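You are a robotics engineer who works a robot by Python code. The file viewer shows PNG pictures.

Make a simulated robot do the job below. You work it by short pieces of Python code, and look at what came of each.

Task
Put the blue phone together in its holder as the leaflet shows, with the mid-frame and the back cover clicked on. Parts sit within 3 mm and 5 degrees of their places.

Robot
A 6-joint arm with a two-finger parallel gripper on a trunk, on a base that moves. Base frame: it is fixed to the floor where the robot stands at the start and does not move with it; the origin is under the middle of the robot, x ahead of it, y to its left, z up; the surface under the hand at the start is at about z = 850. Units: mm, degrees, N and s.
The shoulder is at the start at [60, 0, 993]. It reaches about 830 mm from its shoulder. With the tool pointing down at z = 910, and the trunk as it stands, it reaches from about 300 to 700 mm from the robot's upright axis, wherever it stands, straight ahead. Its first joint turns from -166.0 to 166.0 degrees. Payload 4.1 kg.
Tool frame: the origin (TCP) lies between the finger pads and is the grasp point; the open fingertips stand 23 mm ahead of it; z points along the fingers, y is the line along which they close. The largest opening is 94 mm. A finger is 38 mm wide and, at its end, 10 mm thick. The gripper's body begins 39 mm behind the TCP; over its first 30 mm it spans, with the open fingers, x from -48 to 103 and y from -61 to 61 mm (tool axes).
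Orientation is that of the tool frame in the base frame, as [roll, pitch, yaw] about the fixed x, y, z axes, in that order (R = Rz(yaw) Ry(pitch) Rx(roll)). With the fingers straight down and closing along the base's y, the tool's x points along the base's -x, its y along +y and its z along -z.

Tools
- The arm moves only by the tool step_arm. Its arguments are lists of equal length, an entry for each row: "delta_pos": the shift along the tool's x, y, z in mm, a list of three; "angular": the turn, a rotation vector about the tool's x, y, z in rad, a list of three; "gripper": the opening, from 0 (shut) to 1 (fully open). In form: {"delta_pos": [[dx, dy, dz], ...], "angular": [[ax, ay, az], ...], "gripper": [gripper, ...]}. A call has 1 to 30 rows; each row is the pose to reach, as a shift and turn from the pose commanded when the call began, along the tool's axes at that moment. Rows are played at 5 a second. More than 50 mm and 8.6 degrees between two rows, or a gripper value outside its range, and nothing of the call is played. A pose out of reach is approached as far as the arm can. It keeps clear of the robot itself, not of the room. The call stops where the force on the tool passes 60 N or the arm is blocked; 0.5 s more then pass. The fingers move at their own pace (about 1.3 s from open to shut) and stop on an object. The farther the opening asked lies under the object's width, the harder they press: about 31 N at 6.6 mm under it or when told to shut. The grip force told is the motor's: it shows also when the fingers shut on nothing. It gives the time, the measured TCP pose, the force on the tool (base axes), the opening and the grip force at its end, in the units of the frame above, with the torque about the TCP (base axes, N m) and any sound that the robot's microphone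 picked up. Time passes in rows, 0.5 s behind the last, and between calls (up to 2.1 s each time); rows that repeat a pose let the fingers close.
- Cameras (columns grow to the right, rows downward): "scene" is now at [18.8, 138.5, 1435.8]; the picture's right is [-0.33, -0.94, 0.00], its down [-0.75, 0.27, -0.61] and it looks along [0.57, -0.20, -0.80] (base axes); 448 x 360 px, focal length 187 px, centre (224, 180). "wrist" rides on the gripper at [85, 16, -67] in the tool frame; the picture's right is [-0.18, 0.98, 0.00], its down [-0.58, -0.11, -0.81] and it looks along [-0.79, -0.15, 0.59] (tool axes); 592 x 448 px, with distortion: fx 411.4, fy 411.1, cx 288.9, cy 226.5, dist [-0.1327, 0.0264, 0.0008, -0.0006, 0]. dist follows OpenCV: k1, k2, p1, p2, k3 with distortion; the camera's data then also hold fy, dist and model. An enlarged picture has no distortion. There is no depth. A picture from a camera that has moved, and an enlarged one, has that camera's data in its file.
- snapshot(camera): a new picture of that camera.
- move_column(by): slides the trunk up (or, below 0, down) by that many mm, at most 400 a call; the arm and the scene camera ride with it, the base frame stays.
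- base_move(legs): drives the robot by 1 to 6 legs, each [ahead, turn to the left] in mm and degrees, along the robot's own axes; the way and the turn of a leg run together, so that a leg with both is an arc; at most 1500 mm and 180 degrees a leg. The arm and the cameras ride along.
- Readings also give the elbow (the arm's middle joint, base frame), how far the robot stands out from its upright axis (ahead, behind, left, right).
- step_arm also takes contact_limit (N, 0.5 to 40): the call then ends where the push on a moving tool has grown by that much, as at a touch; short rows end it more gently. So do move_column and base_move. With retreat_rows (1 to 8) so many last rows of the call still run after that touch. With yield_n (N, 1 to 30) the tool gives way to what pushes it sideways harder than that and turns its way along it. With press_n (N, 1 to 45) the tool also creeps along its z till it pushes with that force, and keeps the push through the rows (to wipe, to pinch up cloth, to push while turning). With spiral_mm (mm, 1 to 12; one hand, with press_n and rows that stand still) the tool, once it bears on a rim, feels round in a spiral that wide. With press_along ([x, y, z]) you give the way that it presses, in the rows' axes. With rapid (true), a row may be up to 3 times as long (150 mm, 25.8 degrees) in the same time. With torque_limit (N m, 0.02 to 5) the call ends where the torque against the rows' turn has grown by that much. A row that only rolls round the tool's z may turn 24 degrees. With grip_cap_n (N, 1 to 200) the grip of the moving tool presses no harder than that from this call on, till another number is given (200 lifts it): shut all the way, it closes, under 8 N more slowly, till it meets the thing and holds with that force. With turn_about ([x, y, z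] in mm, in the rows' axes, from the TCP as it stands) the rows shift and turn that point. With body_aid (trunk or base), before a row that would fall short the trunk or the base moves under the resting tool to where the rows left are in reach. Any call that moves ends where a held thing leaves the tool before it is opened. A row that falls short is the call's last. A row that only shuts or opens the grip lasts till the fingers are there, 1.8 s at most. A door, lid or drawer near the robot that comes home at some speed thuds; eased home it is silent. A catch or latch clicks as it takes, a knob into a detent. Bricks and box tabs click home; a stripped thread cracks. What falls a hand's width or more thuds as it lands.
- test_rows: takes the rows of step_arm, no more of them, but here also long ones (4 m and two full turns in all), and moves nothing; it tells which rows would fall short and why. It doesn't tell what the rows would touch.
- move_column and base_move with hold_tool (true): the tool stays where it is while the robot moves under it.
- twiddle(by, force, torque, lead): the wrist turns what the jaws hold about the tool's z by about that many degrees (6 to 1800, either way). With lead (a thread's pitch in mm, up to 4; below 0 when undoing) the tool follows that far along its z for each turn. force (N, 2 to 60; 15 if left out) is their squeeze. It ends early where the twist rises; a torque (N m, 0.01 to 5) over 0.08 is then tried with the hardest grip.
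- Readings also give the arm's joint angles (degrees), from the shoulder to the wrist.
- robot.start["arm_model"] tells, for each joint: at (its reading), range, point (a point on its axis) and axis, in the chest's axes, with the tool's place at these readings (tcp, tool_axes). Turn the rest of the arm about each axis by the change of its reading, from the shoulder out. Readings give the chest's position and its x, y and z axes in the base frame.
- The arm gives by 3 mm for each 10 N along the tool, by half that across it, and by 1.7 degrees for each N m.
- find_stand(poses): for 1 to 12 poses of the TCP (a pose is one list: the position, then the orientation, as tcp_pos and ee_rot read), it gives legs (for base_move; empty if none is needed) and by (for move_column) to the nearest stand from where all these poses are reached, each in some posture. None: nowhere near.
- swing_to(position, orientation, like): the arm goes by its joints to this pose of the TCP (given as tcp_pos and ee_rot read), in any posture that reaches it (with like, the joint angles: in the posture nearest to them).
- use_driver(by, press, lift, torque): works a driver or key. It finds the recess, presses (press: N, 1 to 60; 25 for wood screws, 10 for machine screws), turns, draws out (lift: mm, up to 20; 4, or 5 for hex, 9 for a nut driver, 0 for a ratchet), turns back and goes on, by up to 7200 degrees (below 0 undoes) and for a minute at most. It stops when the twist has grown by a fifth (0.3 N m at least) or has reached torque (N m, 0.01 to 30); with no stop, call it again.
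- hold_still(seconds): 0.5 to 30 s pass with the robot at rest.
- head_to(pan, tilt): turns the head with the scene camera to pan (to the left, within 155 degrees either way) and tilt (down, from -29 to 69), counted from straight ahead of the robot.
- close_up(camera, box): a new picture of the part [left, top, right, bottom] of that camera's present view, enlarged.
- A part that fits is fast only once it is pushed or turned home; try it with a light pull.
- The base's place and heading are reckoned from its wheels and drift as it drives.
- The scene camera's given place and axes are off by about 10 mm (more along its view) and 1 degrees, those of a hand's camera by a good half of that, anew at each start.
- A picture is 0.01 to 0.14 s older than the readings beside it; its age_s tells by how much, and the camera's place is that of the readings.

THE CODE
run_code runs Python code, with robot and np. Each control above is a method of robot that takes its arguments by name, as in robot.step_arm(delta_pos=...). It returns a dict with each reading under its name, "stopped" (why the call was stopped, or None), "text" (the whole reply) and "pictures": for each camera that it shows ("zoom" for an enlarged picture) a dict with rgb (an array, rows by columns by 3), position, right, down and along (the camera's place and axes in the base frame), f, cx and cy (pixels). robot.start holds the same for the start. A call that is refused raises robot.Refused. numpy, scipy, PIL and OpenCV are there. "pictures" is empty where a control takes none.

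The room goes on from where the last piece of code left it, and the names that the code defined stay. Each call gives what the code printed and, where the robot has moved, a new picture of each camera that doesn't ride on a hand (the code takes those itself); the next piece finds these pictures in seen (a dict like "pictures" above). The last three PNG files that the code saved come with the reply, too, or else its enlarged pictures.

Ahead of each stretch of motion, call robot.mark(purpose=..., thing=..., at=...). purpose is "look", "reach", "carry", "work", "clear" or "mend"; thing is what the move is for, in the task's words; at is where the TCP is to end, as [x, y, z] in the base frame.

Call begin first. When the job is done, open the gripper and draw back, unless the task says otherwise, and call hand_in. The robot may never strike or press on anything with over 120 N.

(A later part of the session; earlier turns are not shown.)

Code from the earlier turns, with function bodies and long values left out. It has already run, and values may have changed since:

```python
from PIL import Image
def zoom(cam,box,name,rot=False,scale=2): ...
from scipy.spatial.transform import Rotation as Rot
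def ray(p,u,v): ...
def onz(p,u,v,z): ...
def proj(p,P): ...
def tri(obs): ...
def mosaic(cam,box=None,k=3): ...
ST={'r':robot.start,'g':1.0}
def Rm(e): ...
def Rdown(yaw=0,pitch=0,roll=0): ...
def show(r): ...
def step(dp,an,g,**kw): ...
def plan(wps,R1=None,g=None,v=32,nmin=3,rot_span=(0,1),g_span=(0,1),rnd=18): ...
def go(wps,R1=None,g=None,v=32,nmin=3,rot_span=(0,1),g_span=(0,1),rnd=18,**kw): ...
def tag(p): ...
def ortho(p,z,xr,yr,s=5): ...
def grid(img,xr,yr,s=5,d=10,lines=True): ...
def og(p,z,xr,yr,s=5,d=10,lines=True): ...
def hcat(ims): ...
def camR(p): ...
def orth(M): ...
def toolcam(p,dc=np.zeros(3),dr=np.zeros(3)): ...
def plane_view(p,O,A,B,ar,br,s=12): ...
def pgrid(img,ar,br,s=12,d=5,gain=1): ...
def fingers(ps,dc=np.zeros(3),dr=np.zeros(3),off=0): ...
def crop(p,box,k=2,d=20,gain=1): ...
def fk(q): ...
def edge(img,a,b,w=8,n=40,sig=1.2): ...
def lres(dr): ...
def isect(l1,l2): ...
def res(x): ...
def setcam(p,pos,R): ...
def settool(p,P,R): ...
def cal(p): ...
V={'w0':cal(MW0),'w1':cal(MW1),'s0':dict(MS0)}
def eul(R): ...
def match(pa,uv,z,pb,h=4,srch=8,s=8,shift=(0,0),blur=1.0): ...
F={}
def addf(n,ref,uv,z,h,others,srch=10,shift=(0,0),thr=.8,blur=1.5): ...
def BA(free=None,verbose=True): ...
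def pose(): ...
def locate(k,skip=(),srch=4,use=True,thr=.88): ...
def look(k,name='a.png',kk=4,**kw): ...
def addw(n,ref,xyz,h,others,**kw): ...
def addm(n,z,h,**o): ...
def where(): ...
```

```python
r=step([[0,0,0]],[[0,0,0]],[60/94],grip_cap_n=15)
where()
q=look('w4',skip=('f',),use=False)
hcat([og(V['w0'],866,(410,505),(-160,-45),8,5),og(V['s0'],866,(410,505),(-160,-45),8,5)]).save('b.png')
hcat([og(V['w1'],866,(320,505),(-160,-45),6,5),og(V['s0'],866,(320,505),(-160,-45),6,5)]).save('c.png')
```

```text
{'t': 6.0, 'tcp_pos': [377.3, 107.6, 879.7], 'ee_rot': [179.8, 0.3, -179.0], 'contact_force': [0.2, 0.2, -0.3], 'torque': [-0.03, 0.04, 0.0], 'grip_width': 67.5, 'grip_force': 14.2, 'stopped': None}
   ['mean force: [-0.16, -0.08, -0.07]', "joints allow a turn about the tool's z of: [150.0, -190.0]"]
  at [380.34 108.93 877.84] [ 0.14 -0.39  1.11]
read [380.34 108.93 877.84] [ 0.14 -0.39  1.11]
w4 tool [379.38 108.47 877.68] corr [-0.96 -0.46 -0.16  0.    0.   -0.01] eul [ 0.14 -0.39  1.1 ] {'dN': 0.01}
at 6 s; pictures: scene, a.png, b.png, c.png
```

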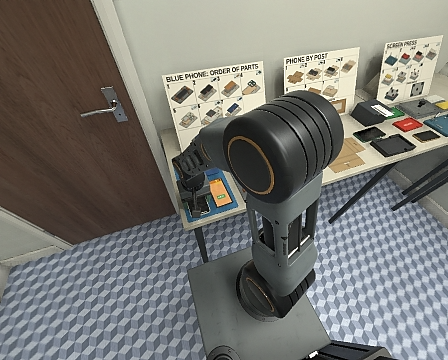

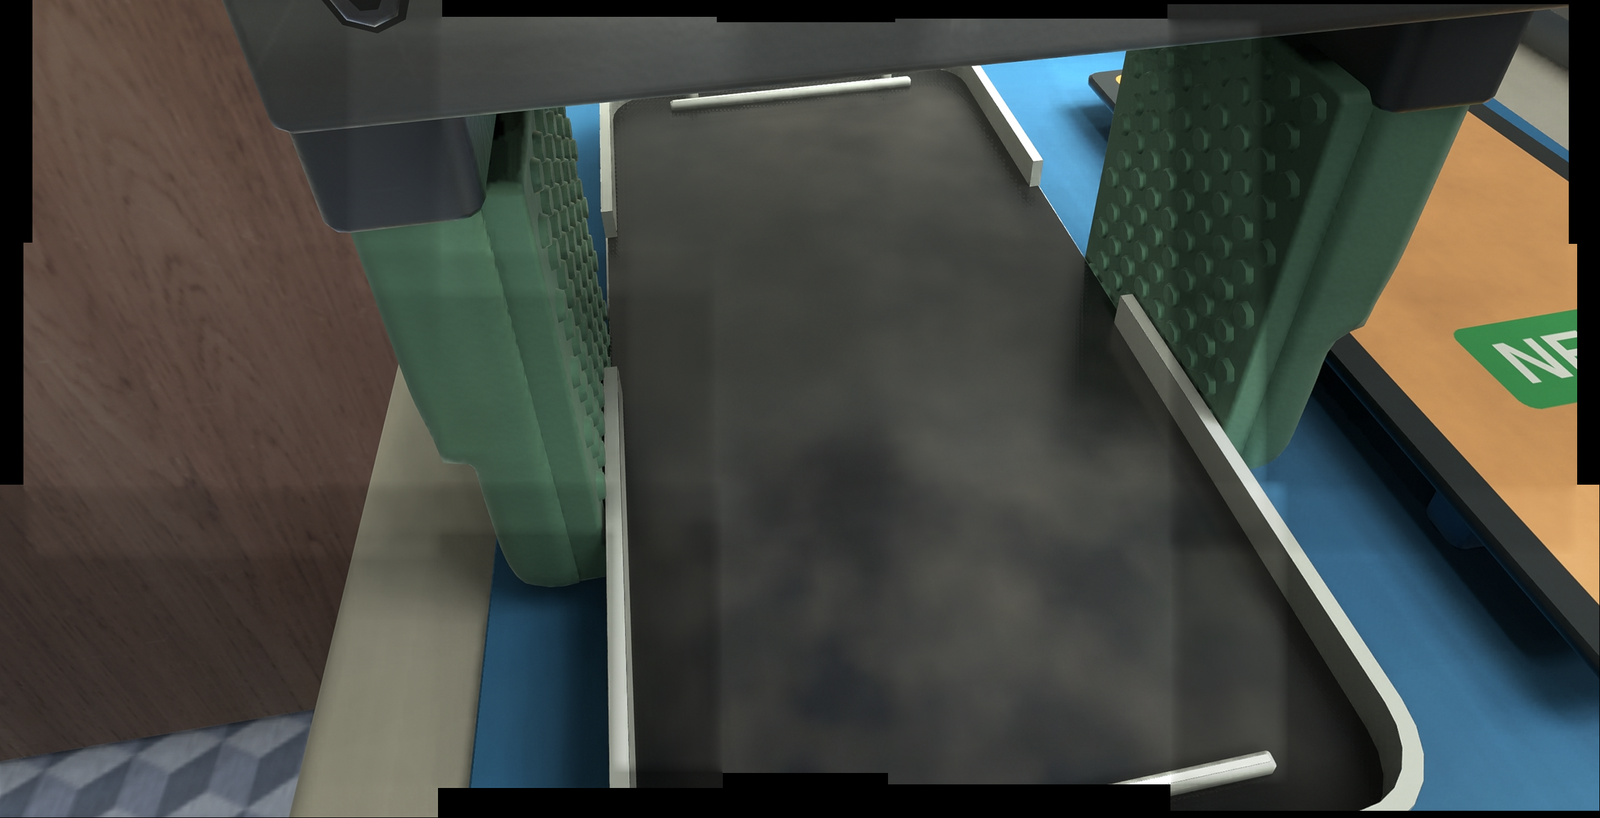

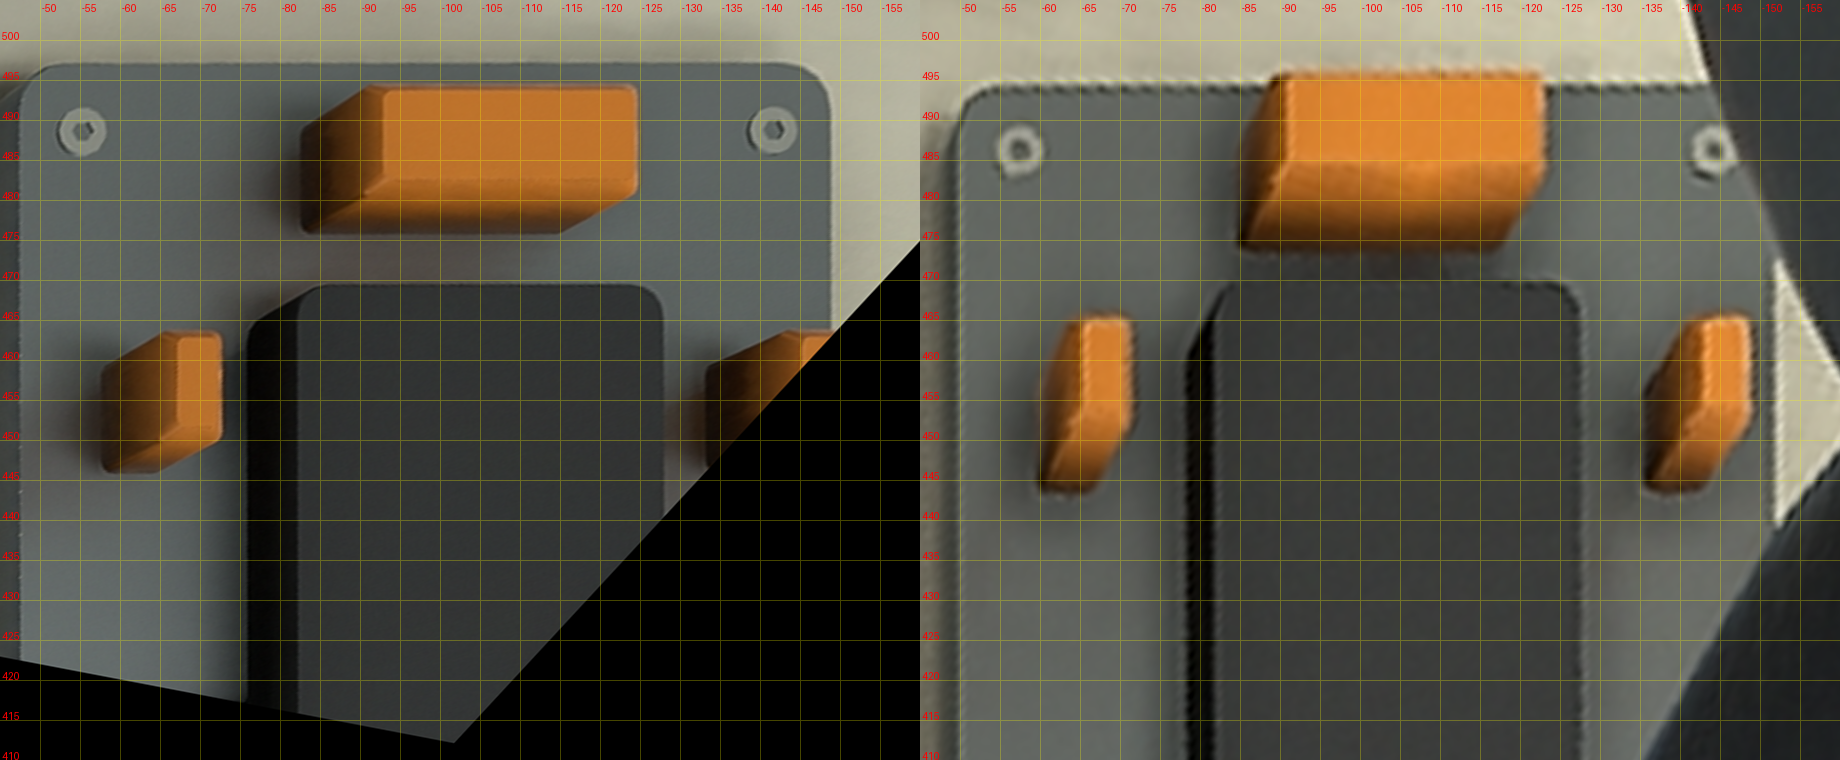

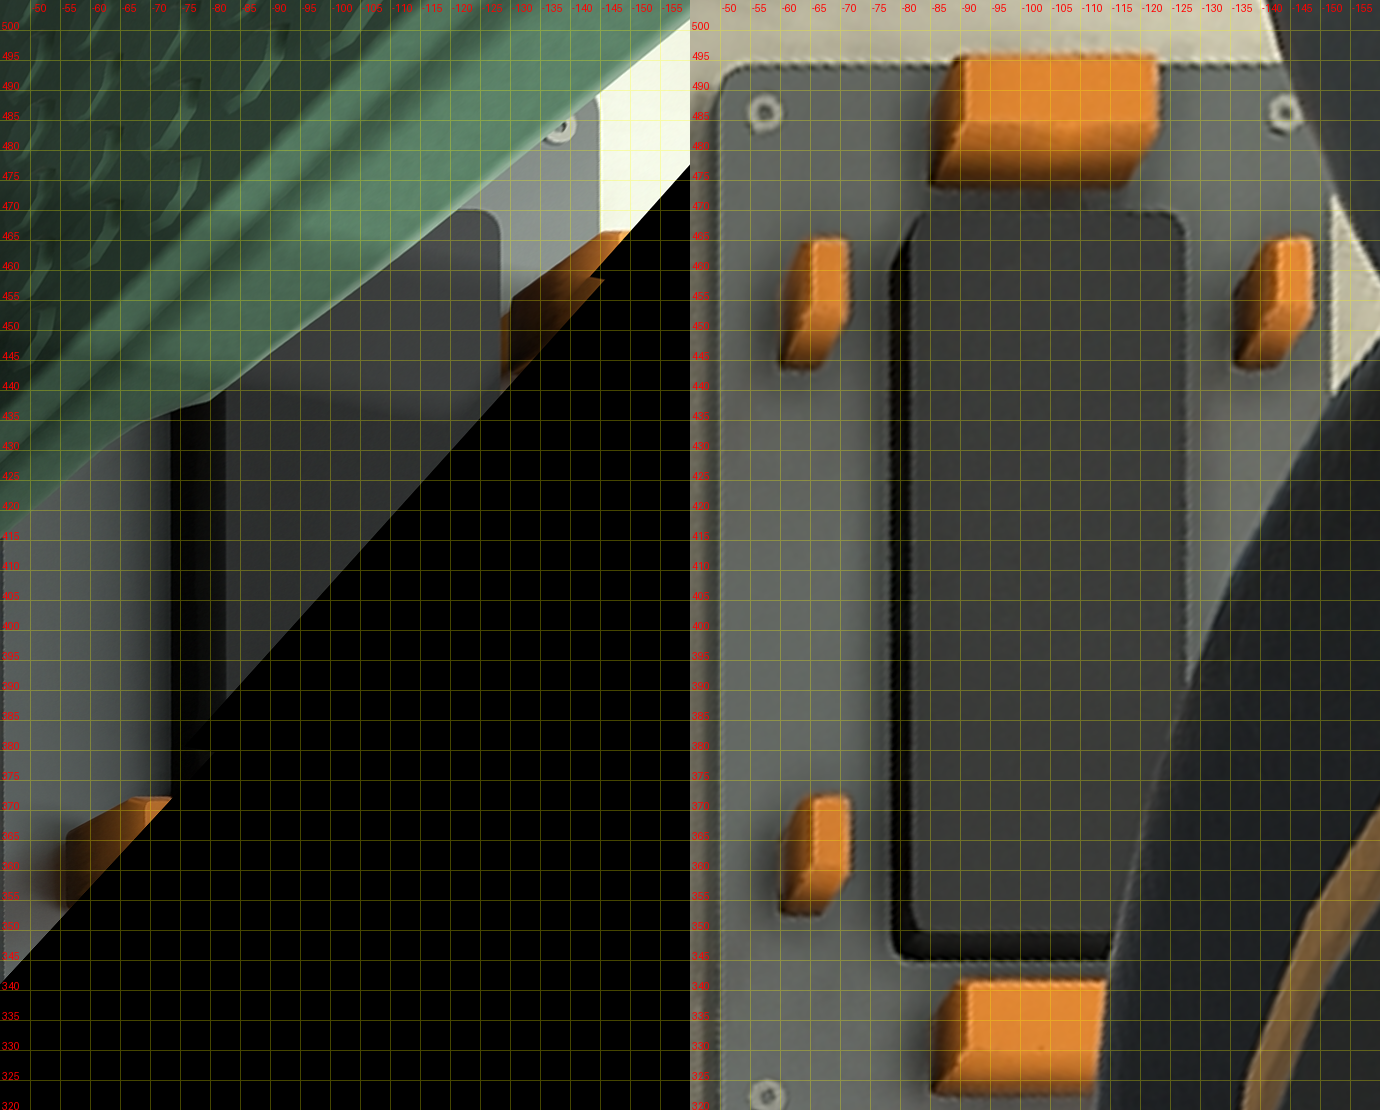

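```python
for n in F:
    if n.startswith('f'):F[n]['gone']=True
ST['fix']=(ST['r'],np.array([378.8,109.55,878.5]),V['w3']['Rt'])
robot.mark(purpose='carry',thing='front frame of the phone',at=[399.8,-104.7,886.6])
r=go([[378.8,109.55,920],[399.8,-104.7,920],[399.8,-104.7,897]],Rdown(0,-0.39,0.15),rnd=22,rot_span=(.1,.9))
q=look('w5',use=False)
og(q,871,(335,500),(-175,-45),8,5).save('b.png')
```

```text
{'t': 8.9, 'tcp_pos': [398.6, -106.0, 898.4], 'ee_rot': [179.8, 0.3, -180.0], 'contact_force': [0.4, 0.2, -0.3], 'torque': [0.03, 0.01, -0.02], 'grip_width': 67.5, 'grip_force': 14.2, 'stopped': None}
   ["joints allow a turn about the tool's z of: [190.0, -150.0]"]
read [ 398.33 -103.97  895.95] [ 0.24 -0.35  0.1 ]
w5 tool [ 398.62 -103.81  897.01] corr [ 0.29  0.17  1.06  0.02 -0.01  0.01] eul [ 0.26 -0.36  0.1 ] {'dch': 0.08, 'dye': 0.06}
at 9 s; pictures: scene, a.png, b.png
```

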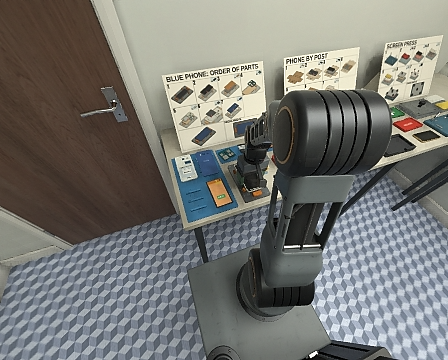

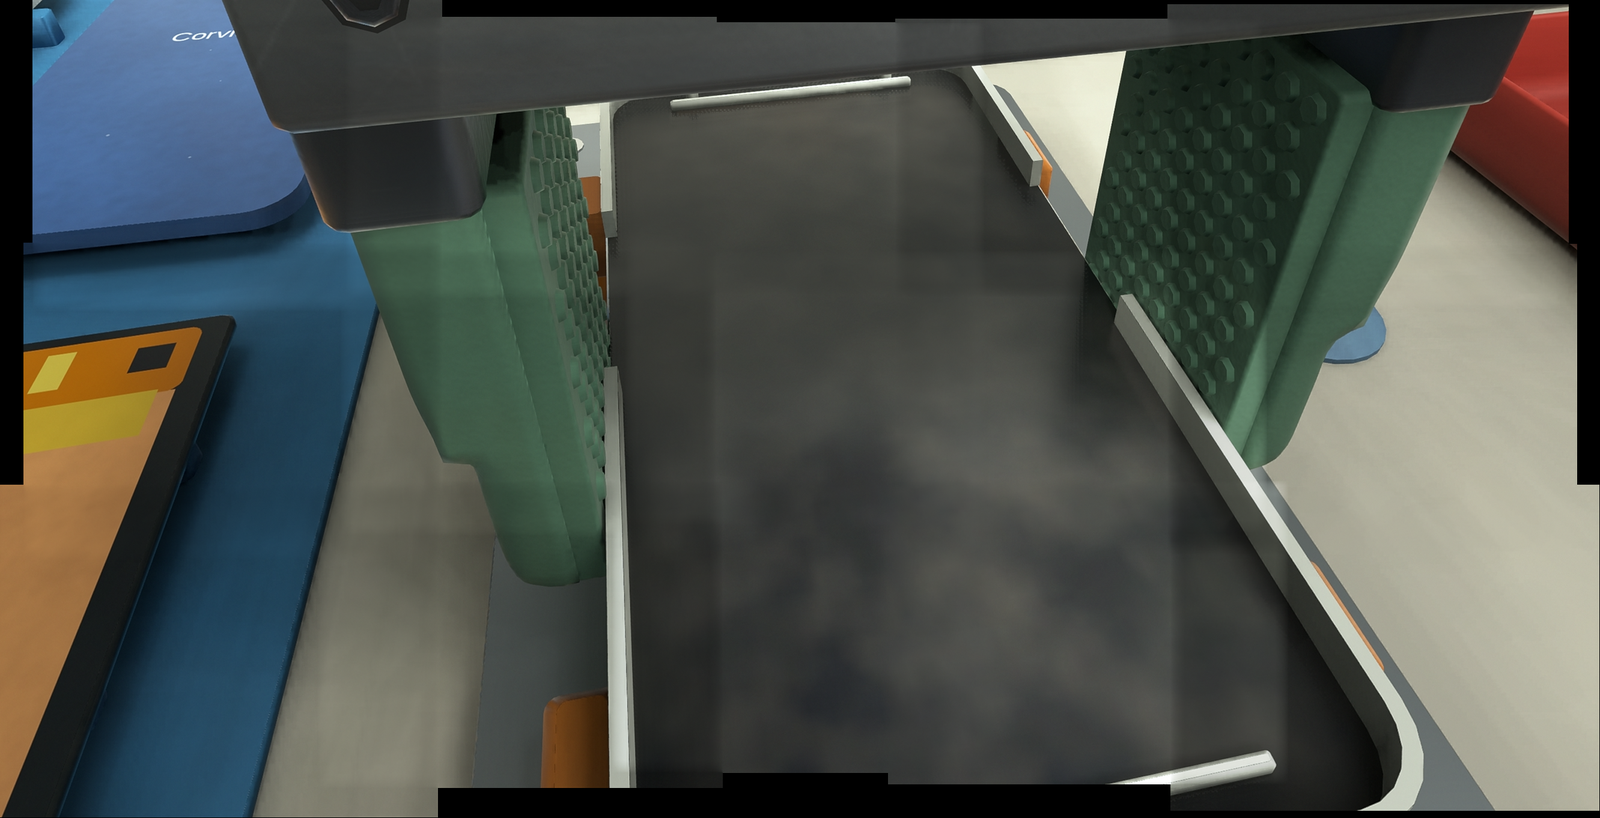

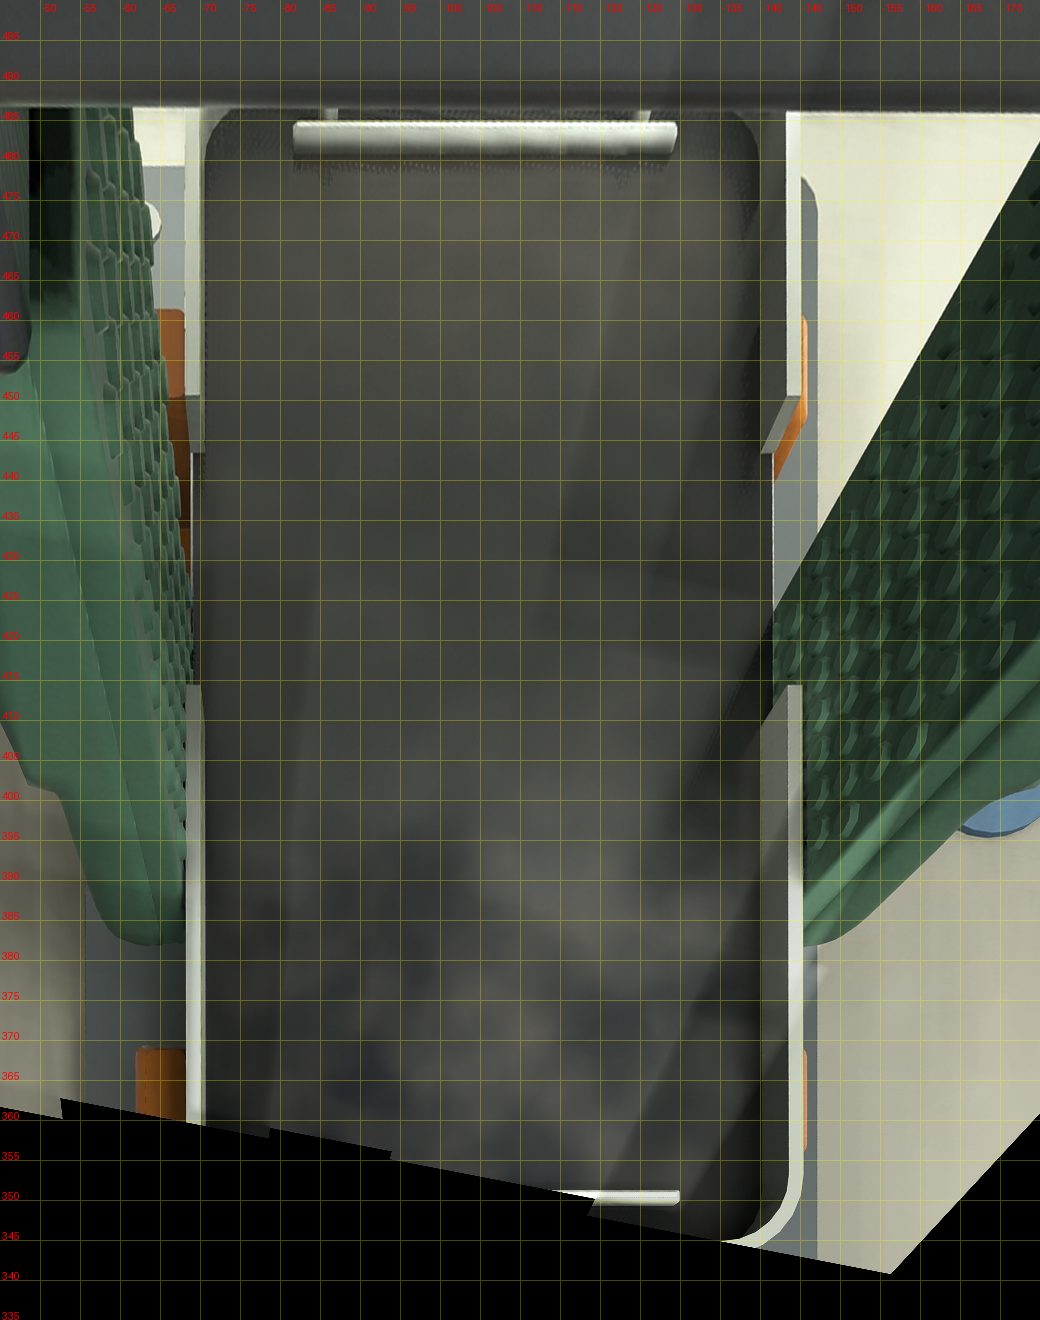

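```python
MS5=tag(mosaic('scene',[160,55,290,225],6))
Image.fromarray(MS5['rgb']).resize((MS5['rgb'].shape[1]*3//2,MS5['rgb'].shape[0]*3//2),Image.LANCZOS).save('a.png')
```

```text
at 9 s; pictures: a.png
```

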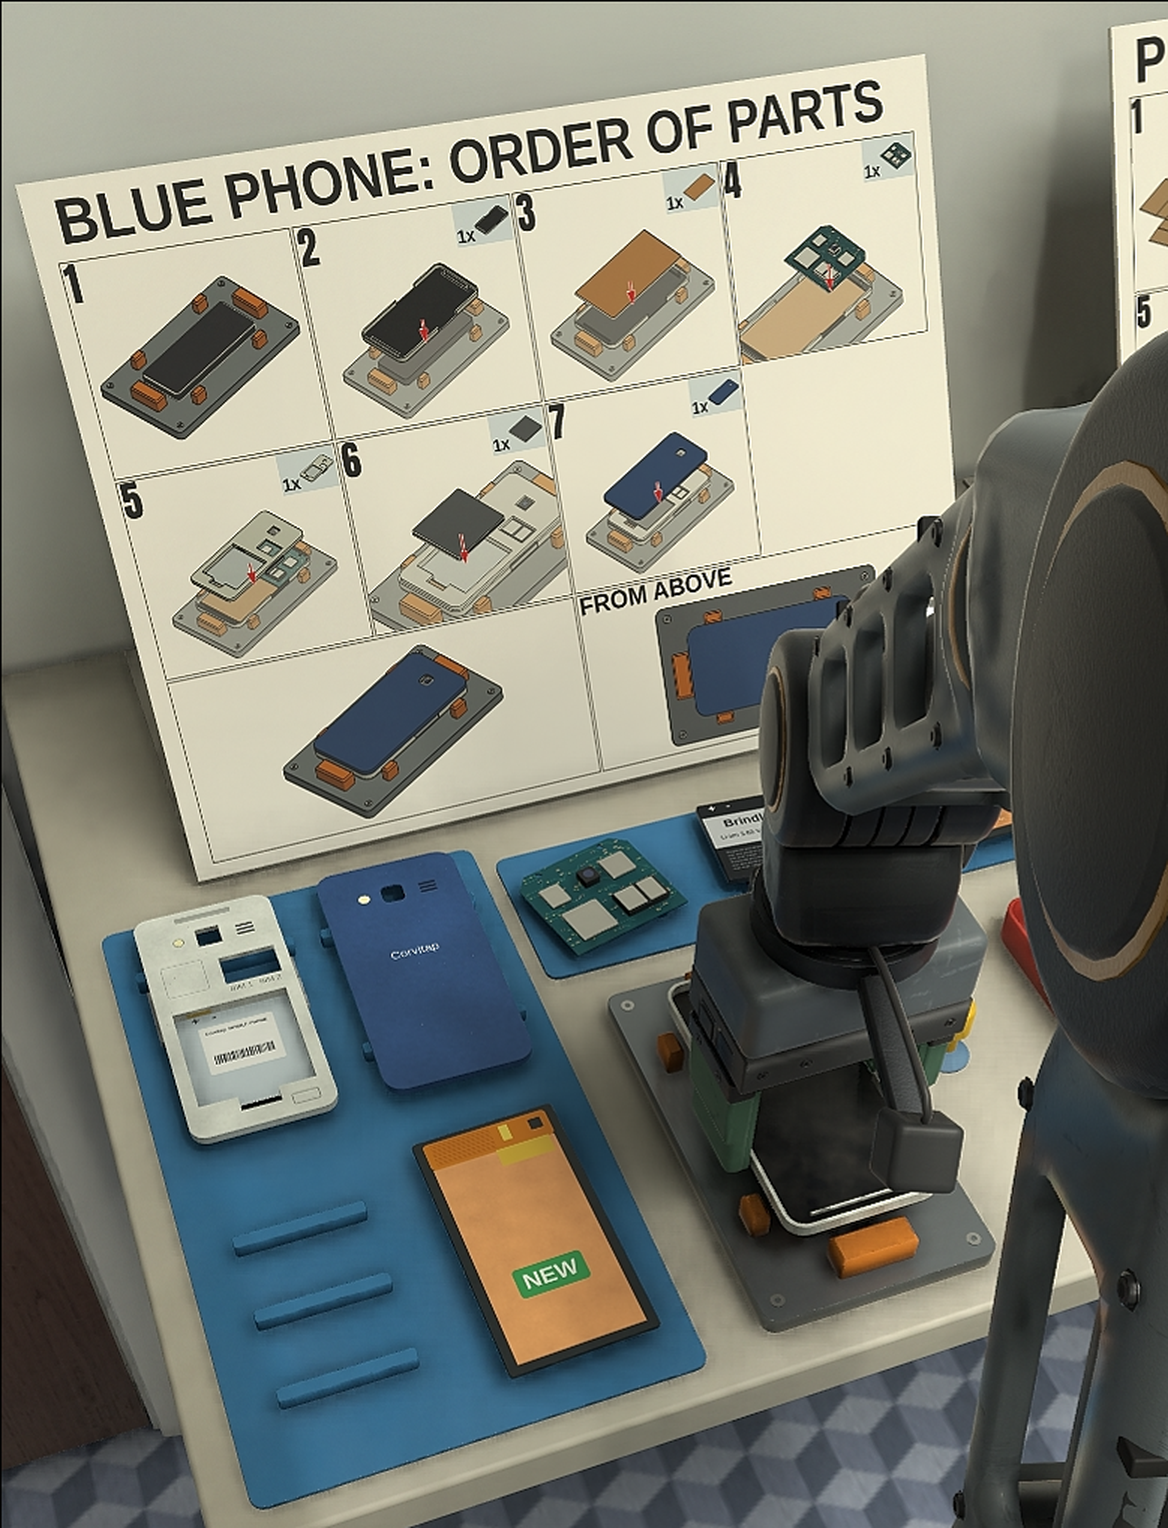

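```python
def usefix(k): ST['fix']=(ST['r'],V[k]['Pt'].copy(),V[k]['Rt'].copy())
def rows(pts,R1=None,g=None,**kw):
    P0,R0=pose();pts=np.array(pts,float);n=len(pts)
    rv=np.zeros(3) if R1 is None else Rot.from_matrix(R0.T@R1).as_rotvec()
    gs=[ST['g']]*n if g is None else (list(g) if hasattr(g,'__len__') else [g]*n)
    return step((pts-P0)@R0,[rv]*n,gs,**kw)
usefix('w5')
r=rows([[399.1,-104.25,z] for z in(894.5,892,890,888.5,887,886,885.3)],contact_limit=4)
q=look('w6',use=False)
og(q,871,(335,500),(-175,-45),8,5).save('b.png')
```

```text
{'t': 10.6, 'tcp_pos': [399.1, -105.7, 889.2], 'ee_rot': [179.8, 0.4, 179.9], 'contact_force': [0.6, 0.0, 0.6], 'torque': [-0.01, 0.02, -0.05], 'grip_width': 67.5, 'grip_force': 13.8, 'stopped': "stopped in row 6: the force on the tool changed by as much as was asked; the commanded pose now lies on the row's line, as far along as the tool got"}
   ["joints allow a turn about the tool's z of: [190.0, -150.0]", "stopped in row 6: the force on the tool changed by as much as was asked; the commanded pose now lies on the row's line, as far along as the tool got"]
read [ 398.63 -103.92  888.31] [ 0.21 -0.31  0.22]
w6 tool [ 399.44 -104.38  888.86] corr [ 0.81 -0.46  0.55  0.01 -0.01 -0.02] eul [ 0.22 -0.32  0.2 ] {'dch': 0.02}
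at 11 s; pictures: scene, a.png, b.png
```

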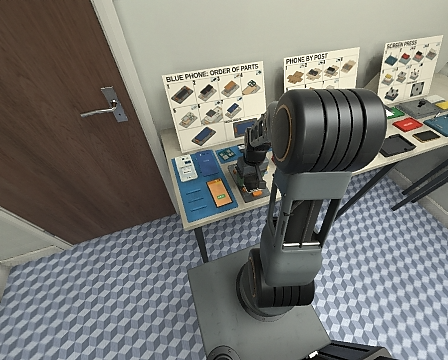

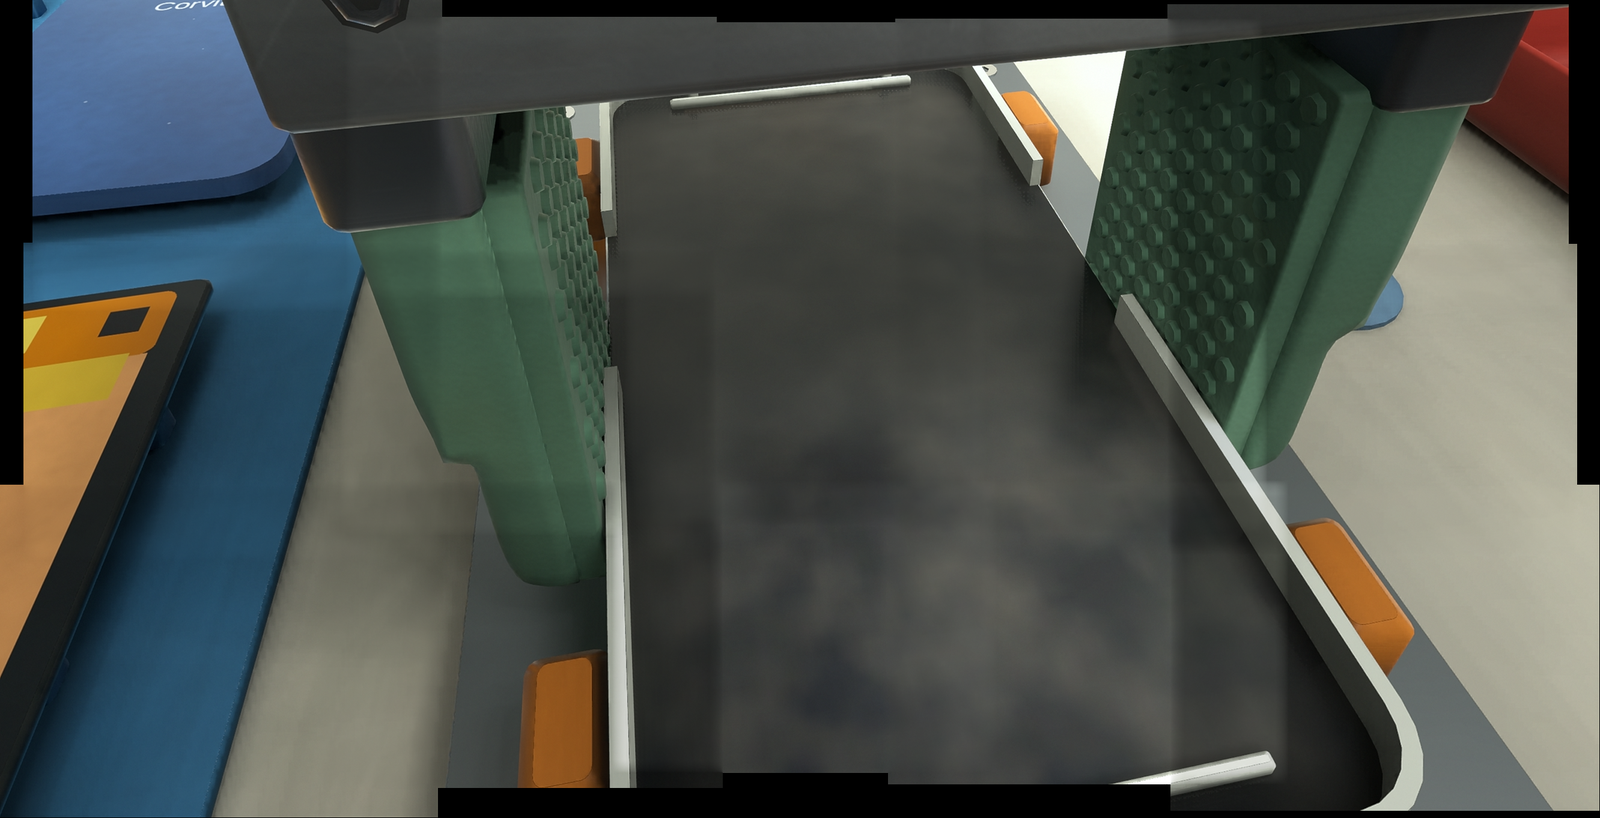

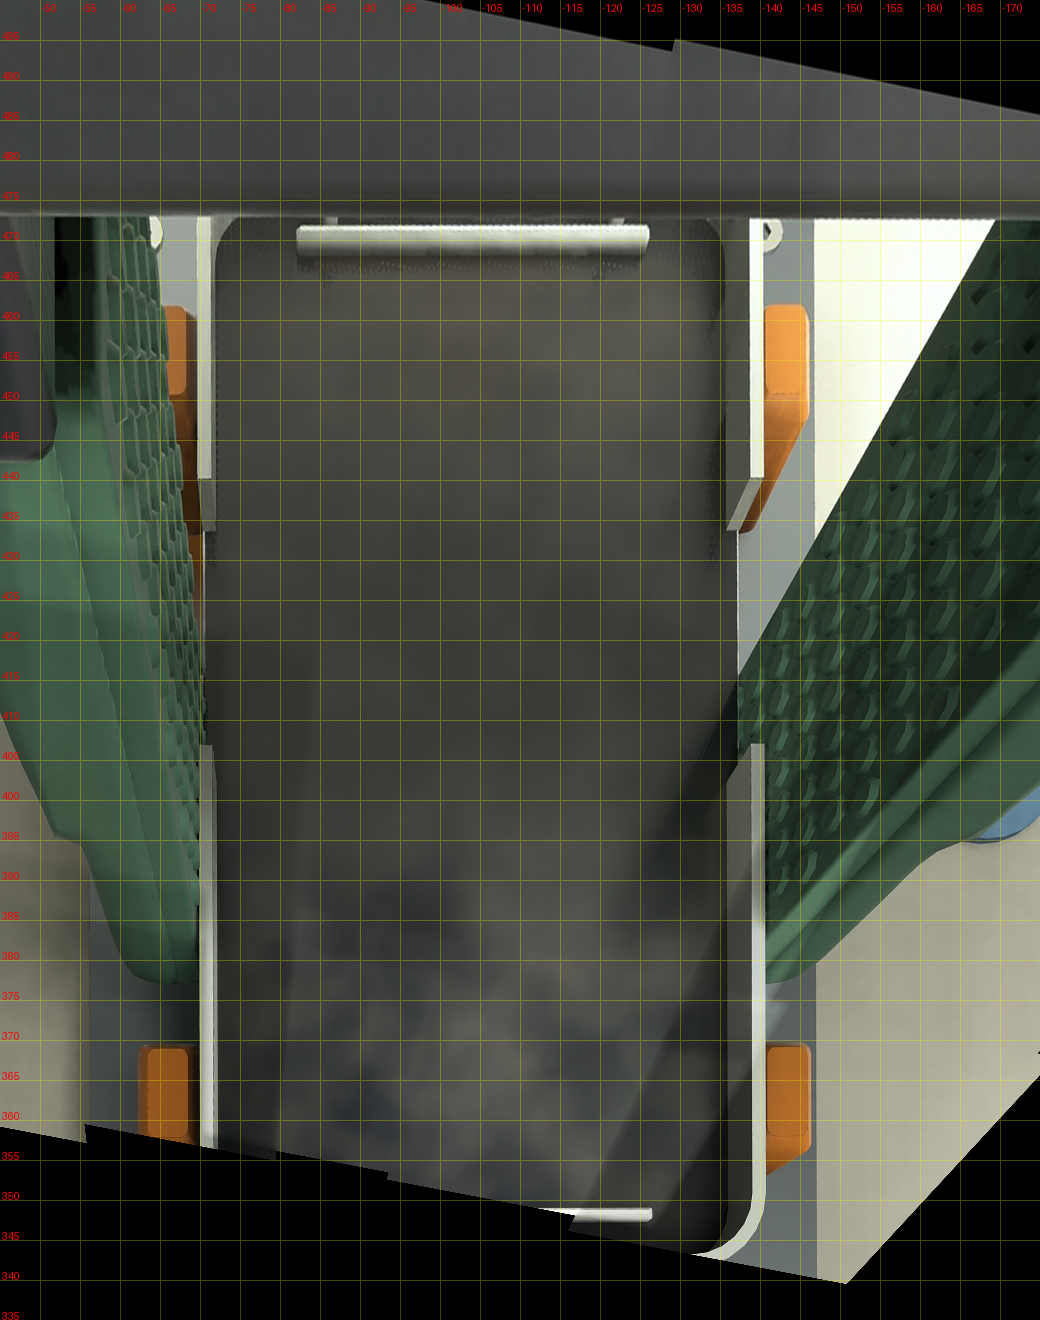

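```python
usefix('w6')
r=rows([[400.0,-104.75,z] for z in(888.3,887.3,886.5,885.8,885.2)],contact_limit=6)
q=look('w7',use=False)
og(q,871,(335,500),(-175,-45),8,5).save('b.png')
```

```text
{'t': 12.4, 'tcp_pos': [399.0, -105.8, 889.2], 'ee_rot': [179.8, 0.4, -180.0], 'contact_force': [-1.2, 0.2, 0.9], 'torque': [-0.02, -0.01, 0.0], 'grip_width': 67.5, 'grip_force': 14.2, 'stopped': "stopped in row 5: the force on the tool changed by as much as was asked; the commanded pose now lies on the row's line, as far along as the tool got"}
   ["joints allow a turn about the tool's z of: [190.0, -150.0]", "stopped in row 5: the force on the tool changed by as much as was asked; the commanded pose now lies on the row's line, as far along as the tool got"]
read [ 398.63 -104.    888.3 ] [ 0.22 -0.31  0.23]
w7 tool [ 399.41 -104.46  888.83] corr [ 0.78 -0.45  0.53  0.01 -0.01 -0.02] eul [ 0.23 -0.32  0.21] {'dch': 0.01}
at 12 s; pictures: scene, a.png, b.png
```

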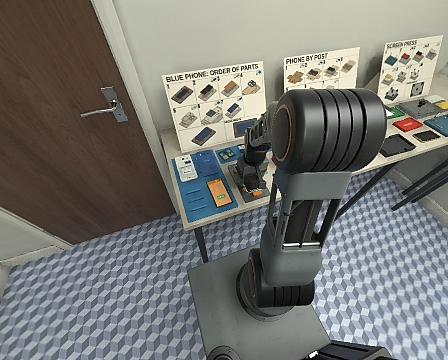

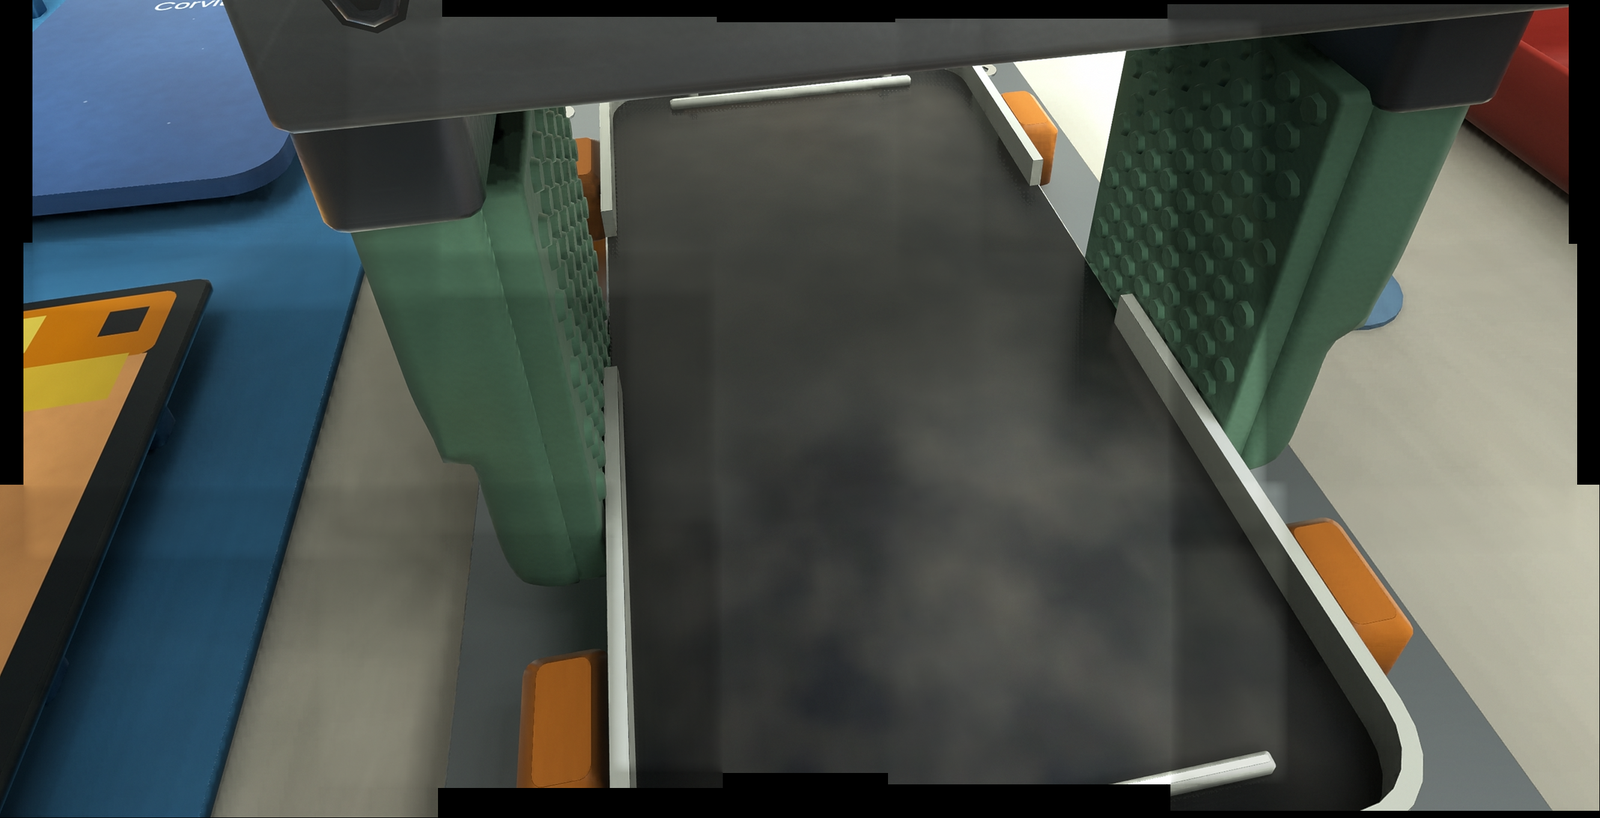

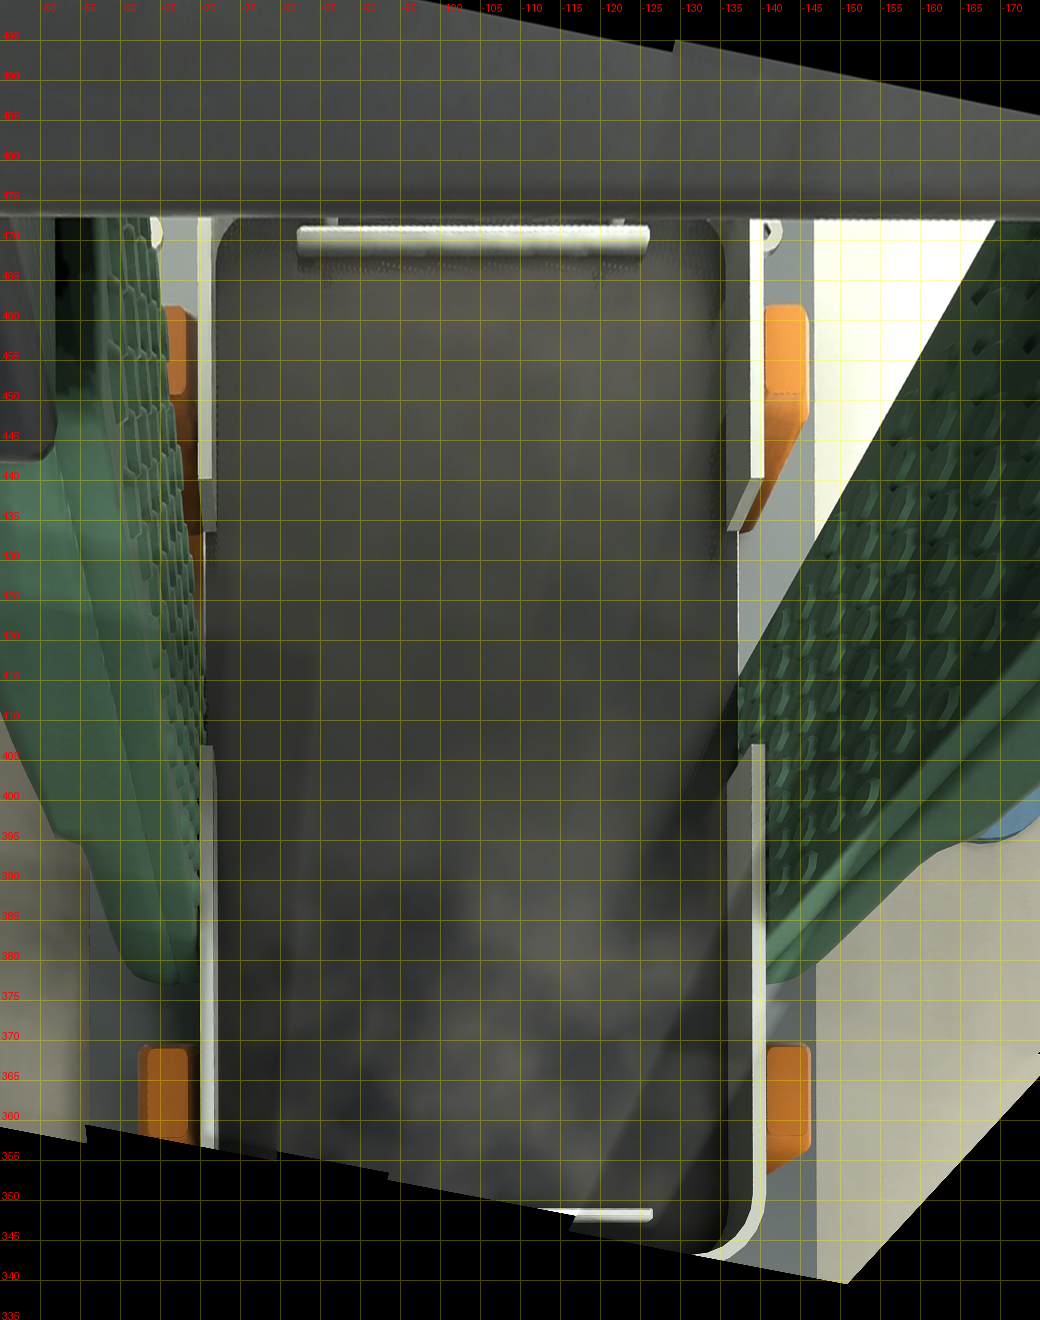

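```python
ST['fix']=(ST['r'],np.array([399.2,-104.4,887.7]),V['w7']['Rt'])
robot.mark(purpose='clear',thing='front frame of the phone',at=[396,-100,925])
r=rows([[399.2,-104.4,887.7],[399.2,-104.4,892],[399.2,-104.4,903],[398,-103,917],[396,-100,925]],g=74/94)
q=look('w8',use=False)
og(q,873.3,(335,505),(-175,-45),8,5).save('b.png')
```

```text
{'t': 14.7, 'tcp_pos': [394.6, -100.8, 925.8], 'ee_rot': [179.9, 0.4, 179.6], 'contact_force': [-0.1, 0.0, -0.1], 'torque': [0.02, 0.01, -0.02], 'grip_width': 73.7, 'grip_force': 0.1, 'stopped': None}
   ["joints allow a turn about the tool's z of: [190.0, -150.0]"]
read [ 395.61 -101.27  924.79] [ 0.19 -0.36 -0.4 ]
w8 tool [396.32 -99.83 925.03] corr [ 0.71  1.44  0.24 -0.03 -0.06  0.08] eul [ 0.16 -0.42 -0.32] {'dch': 0.05, 'dye': 0.03, 'hs1': 0.12}
at 15 s; pictures: scene, a.png, b.png
```

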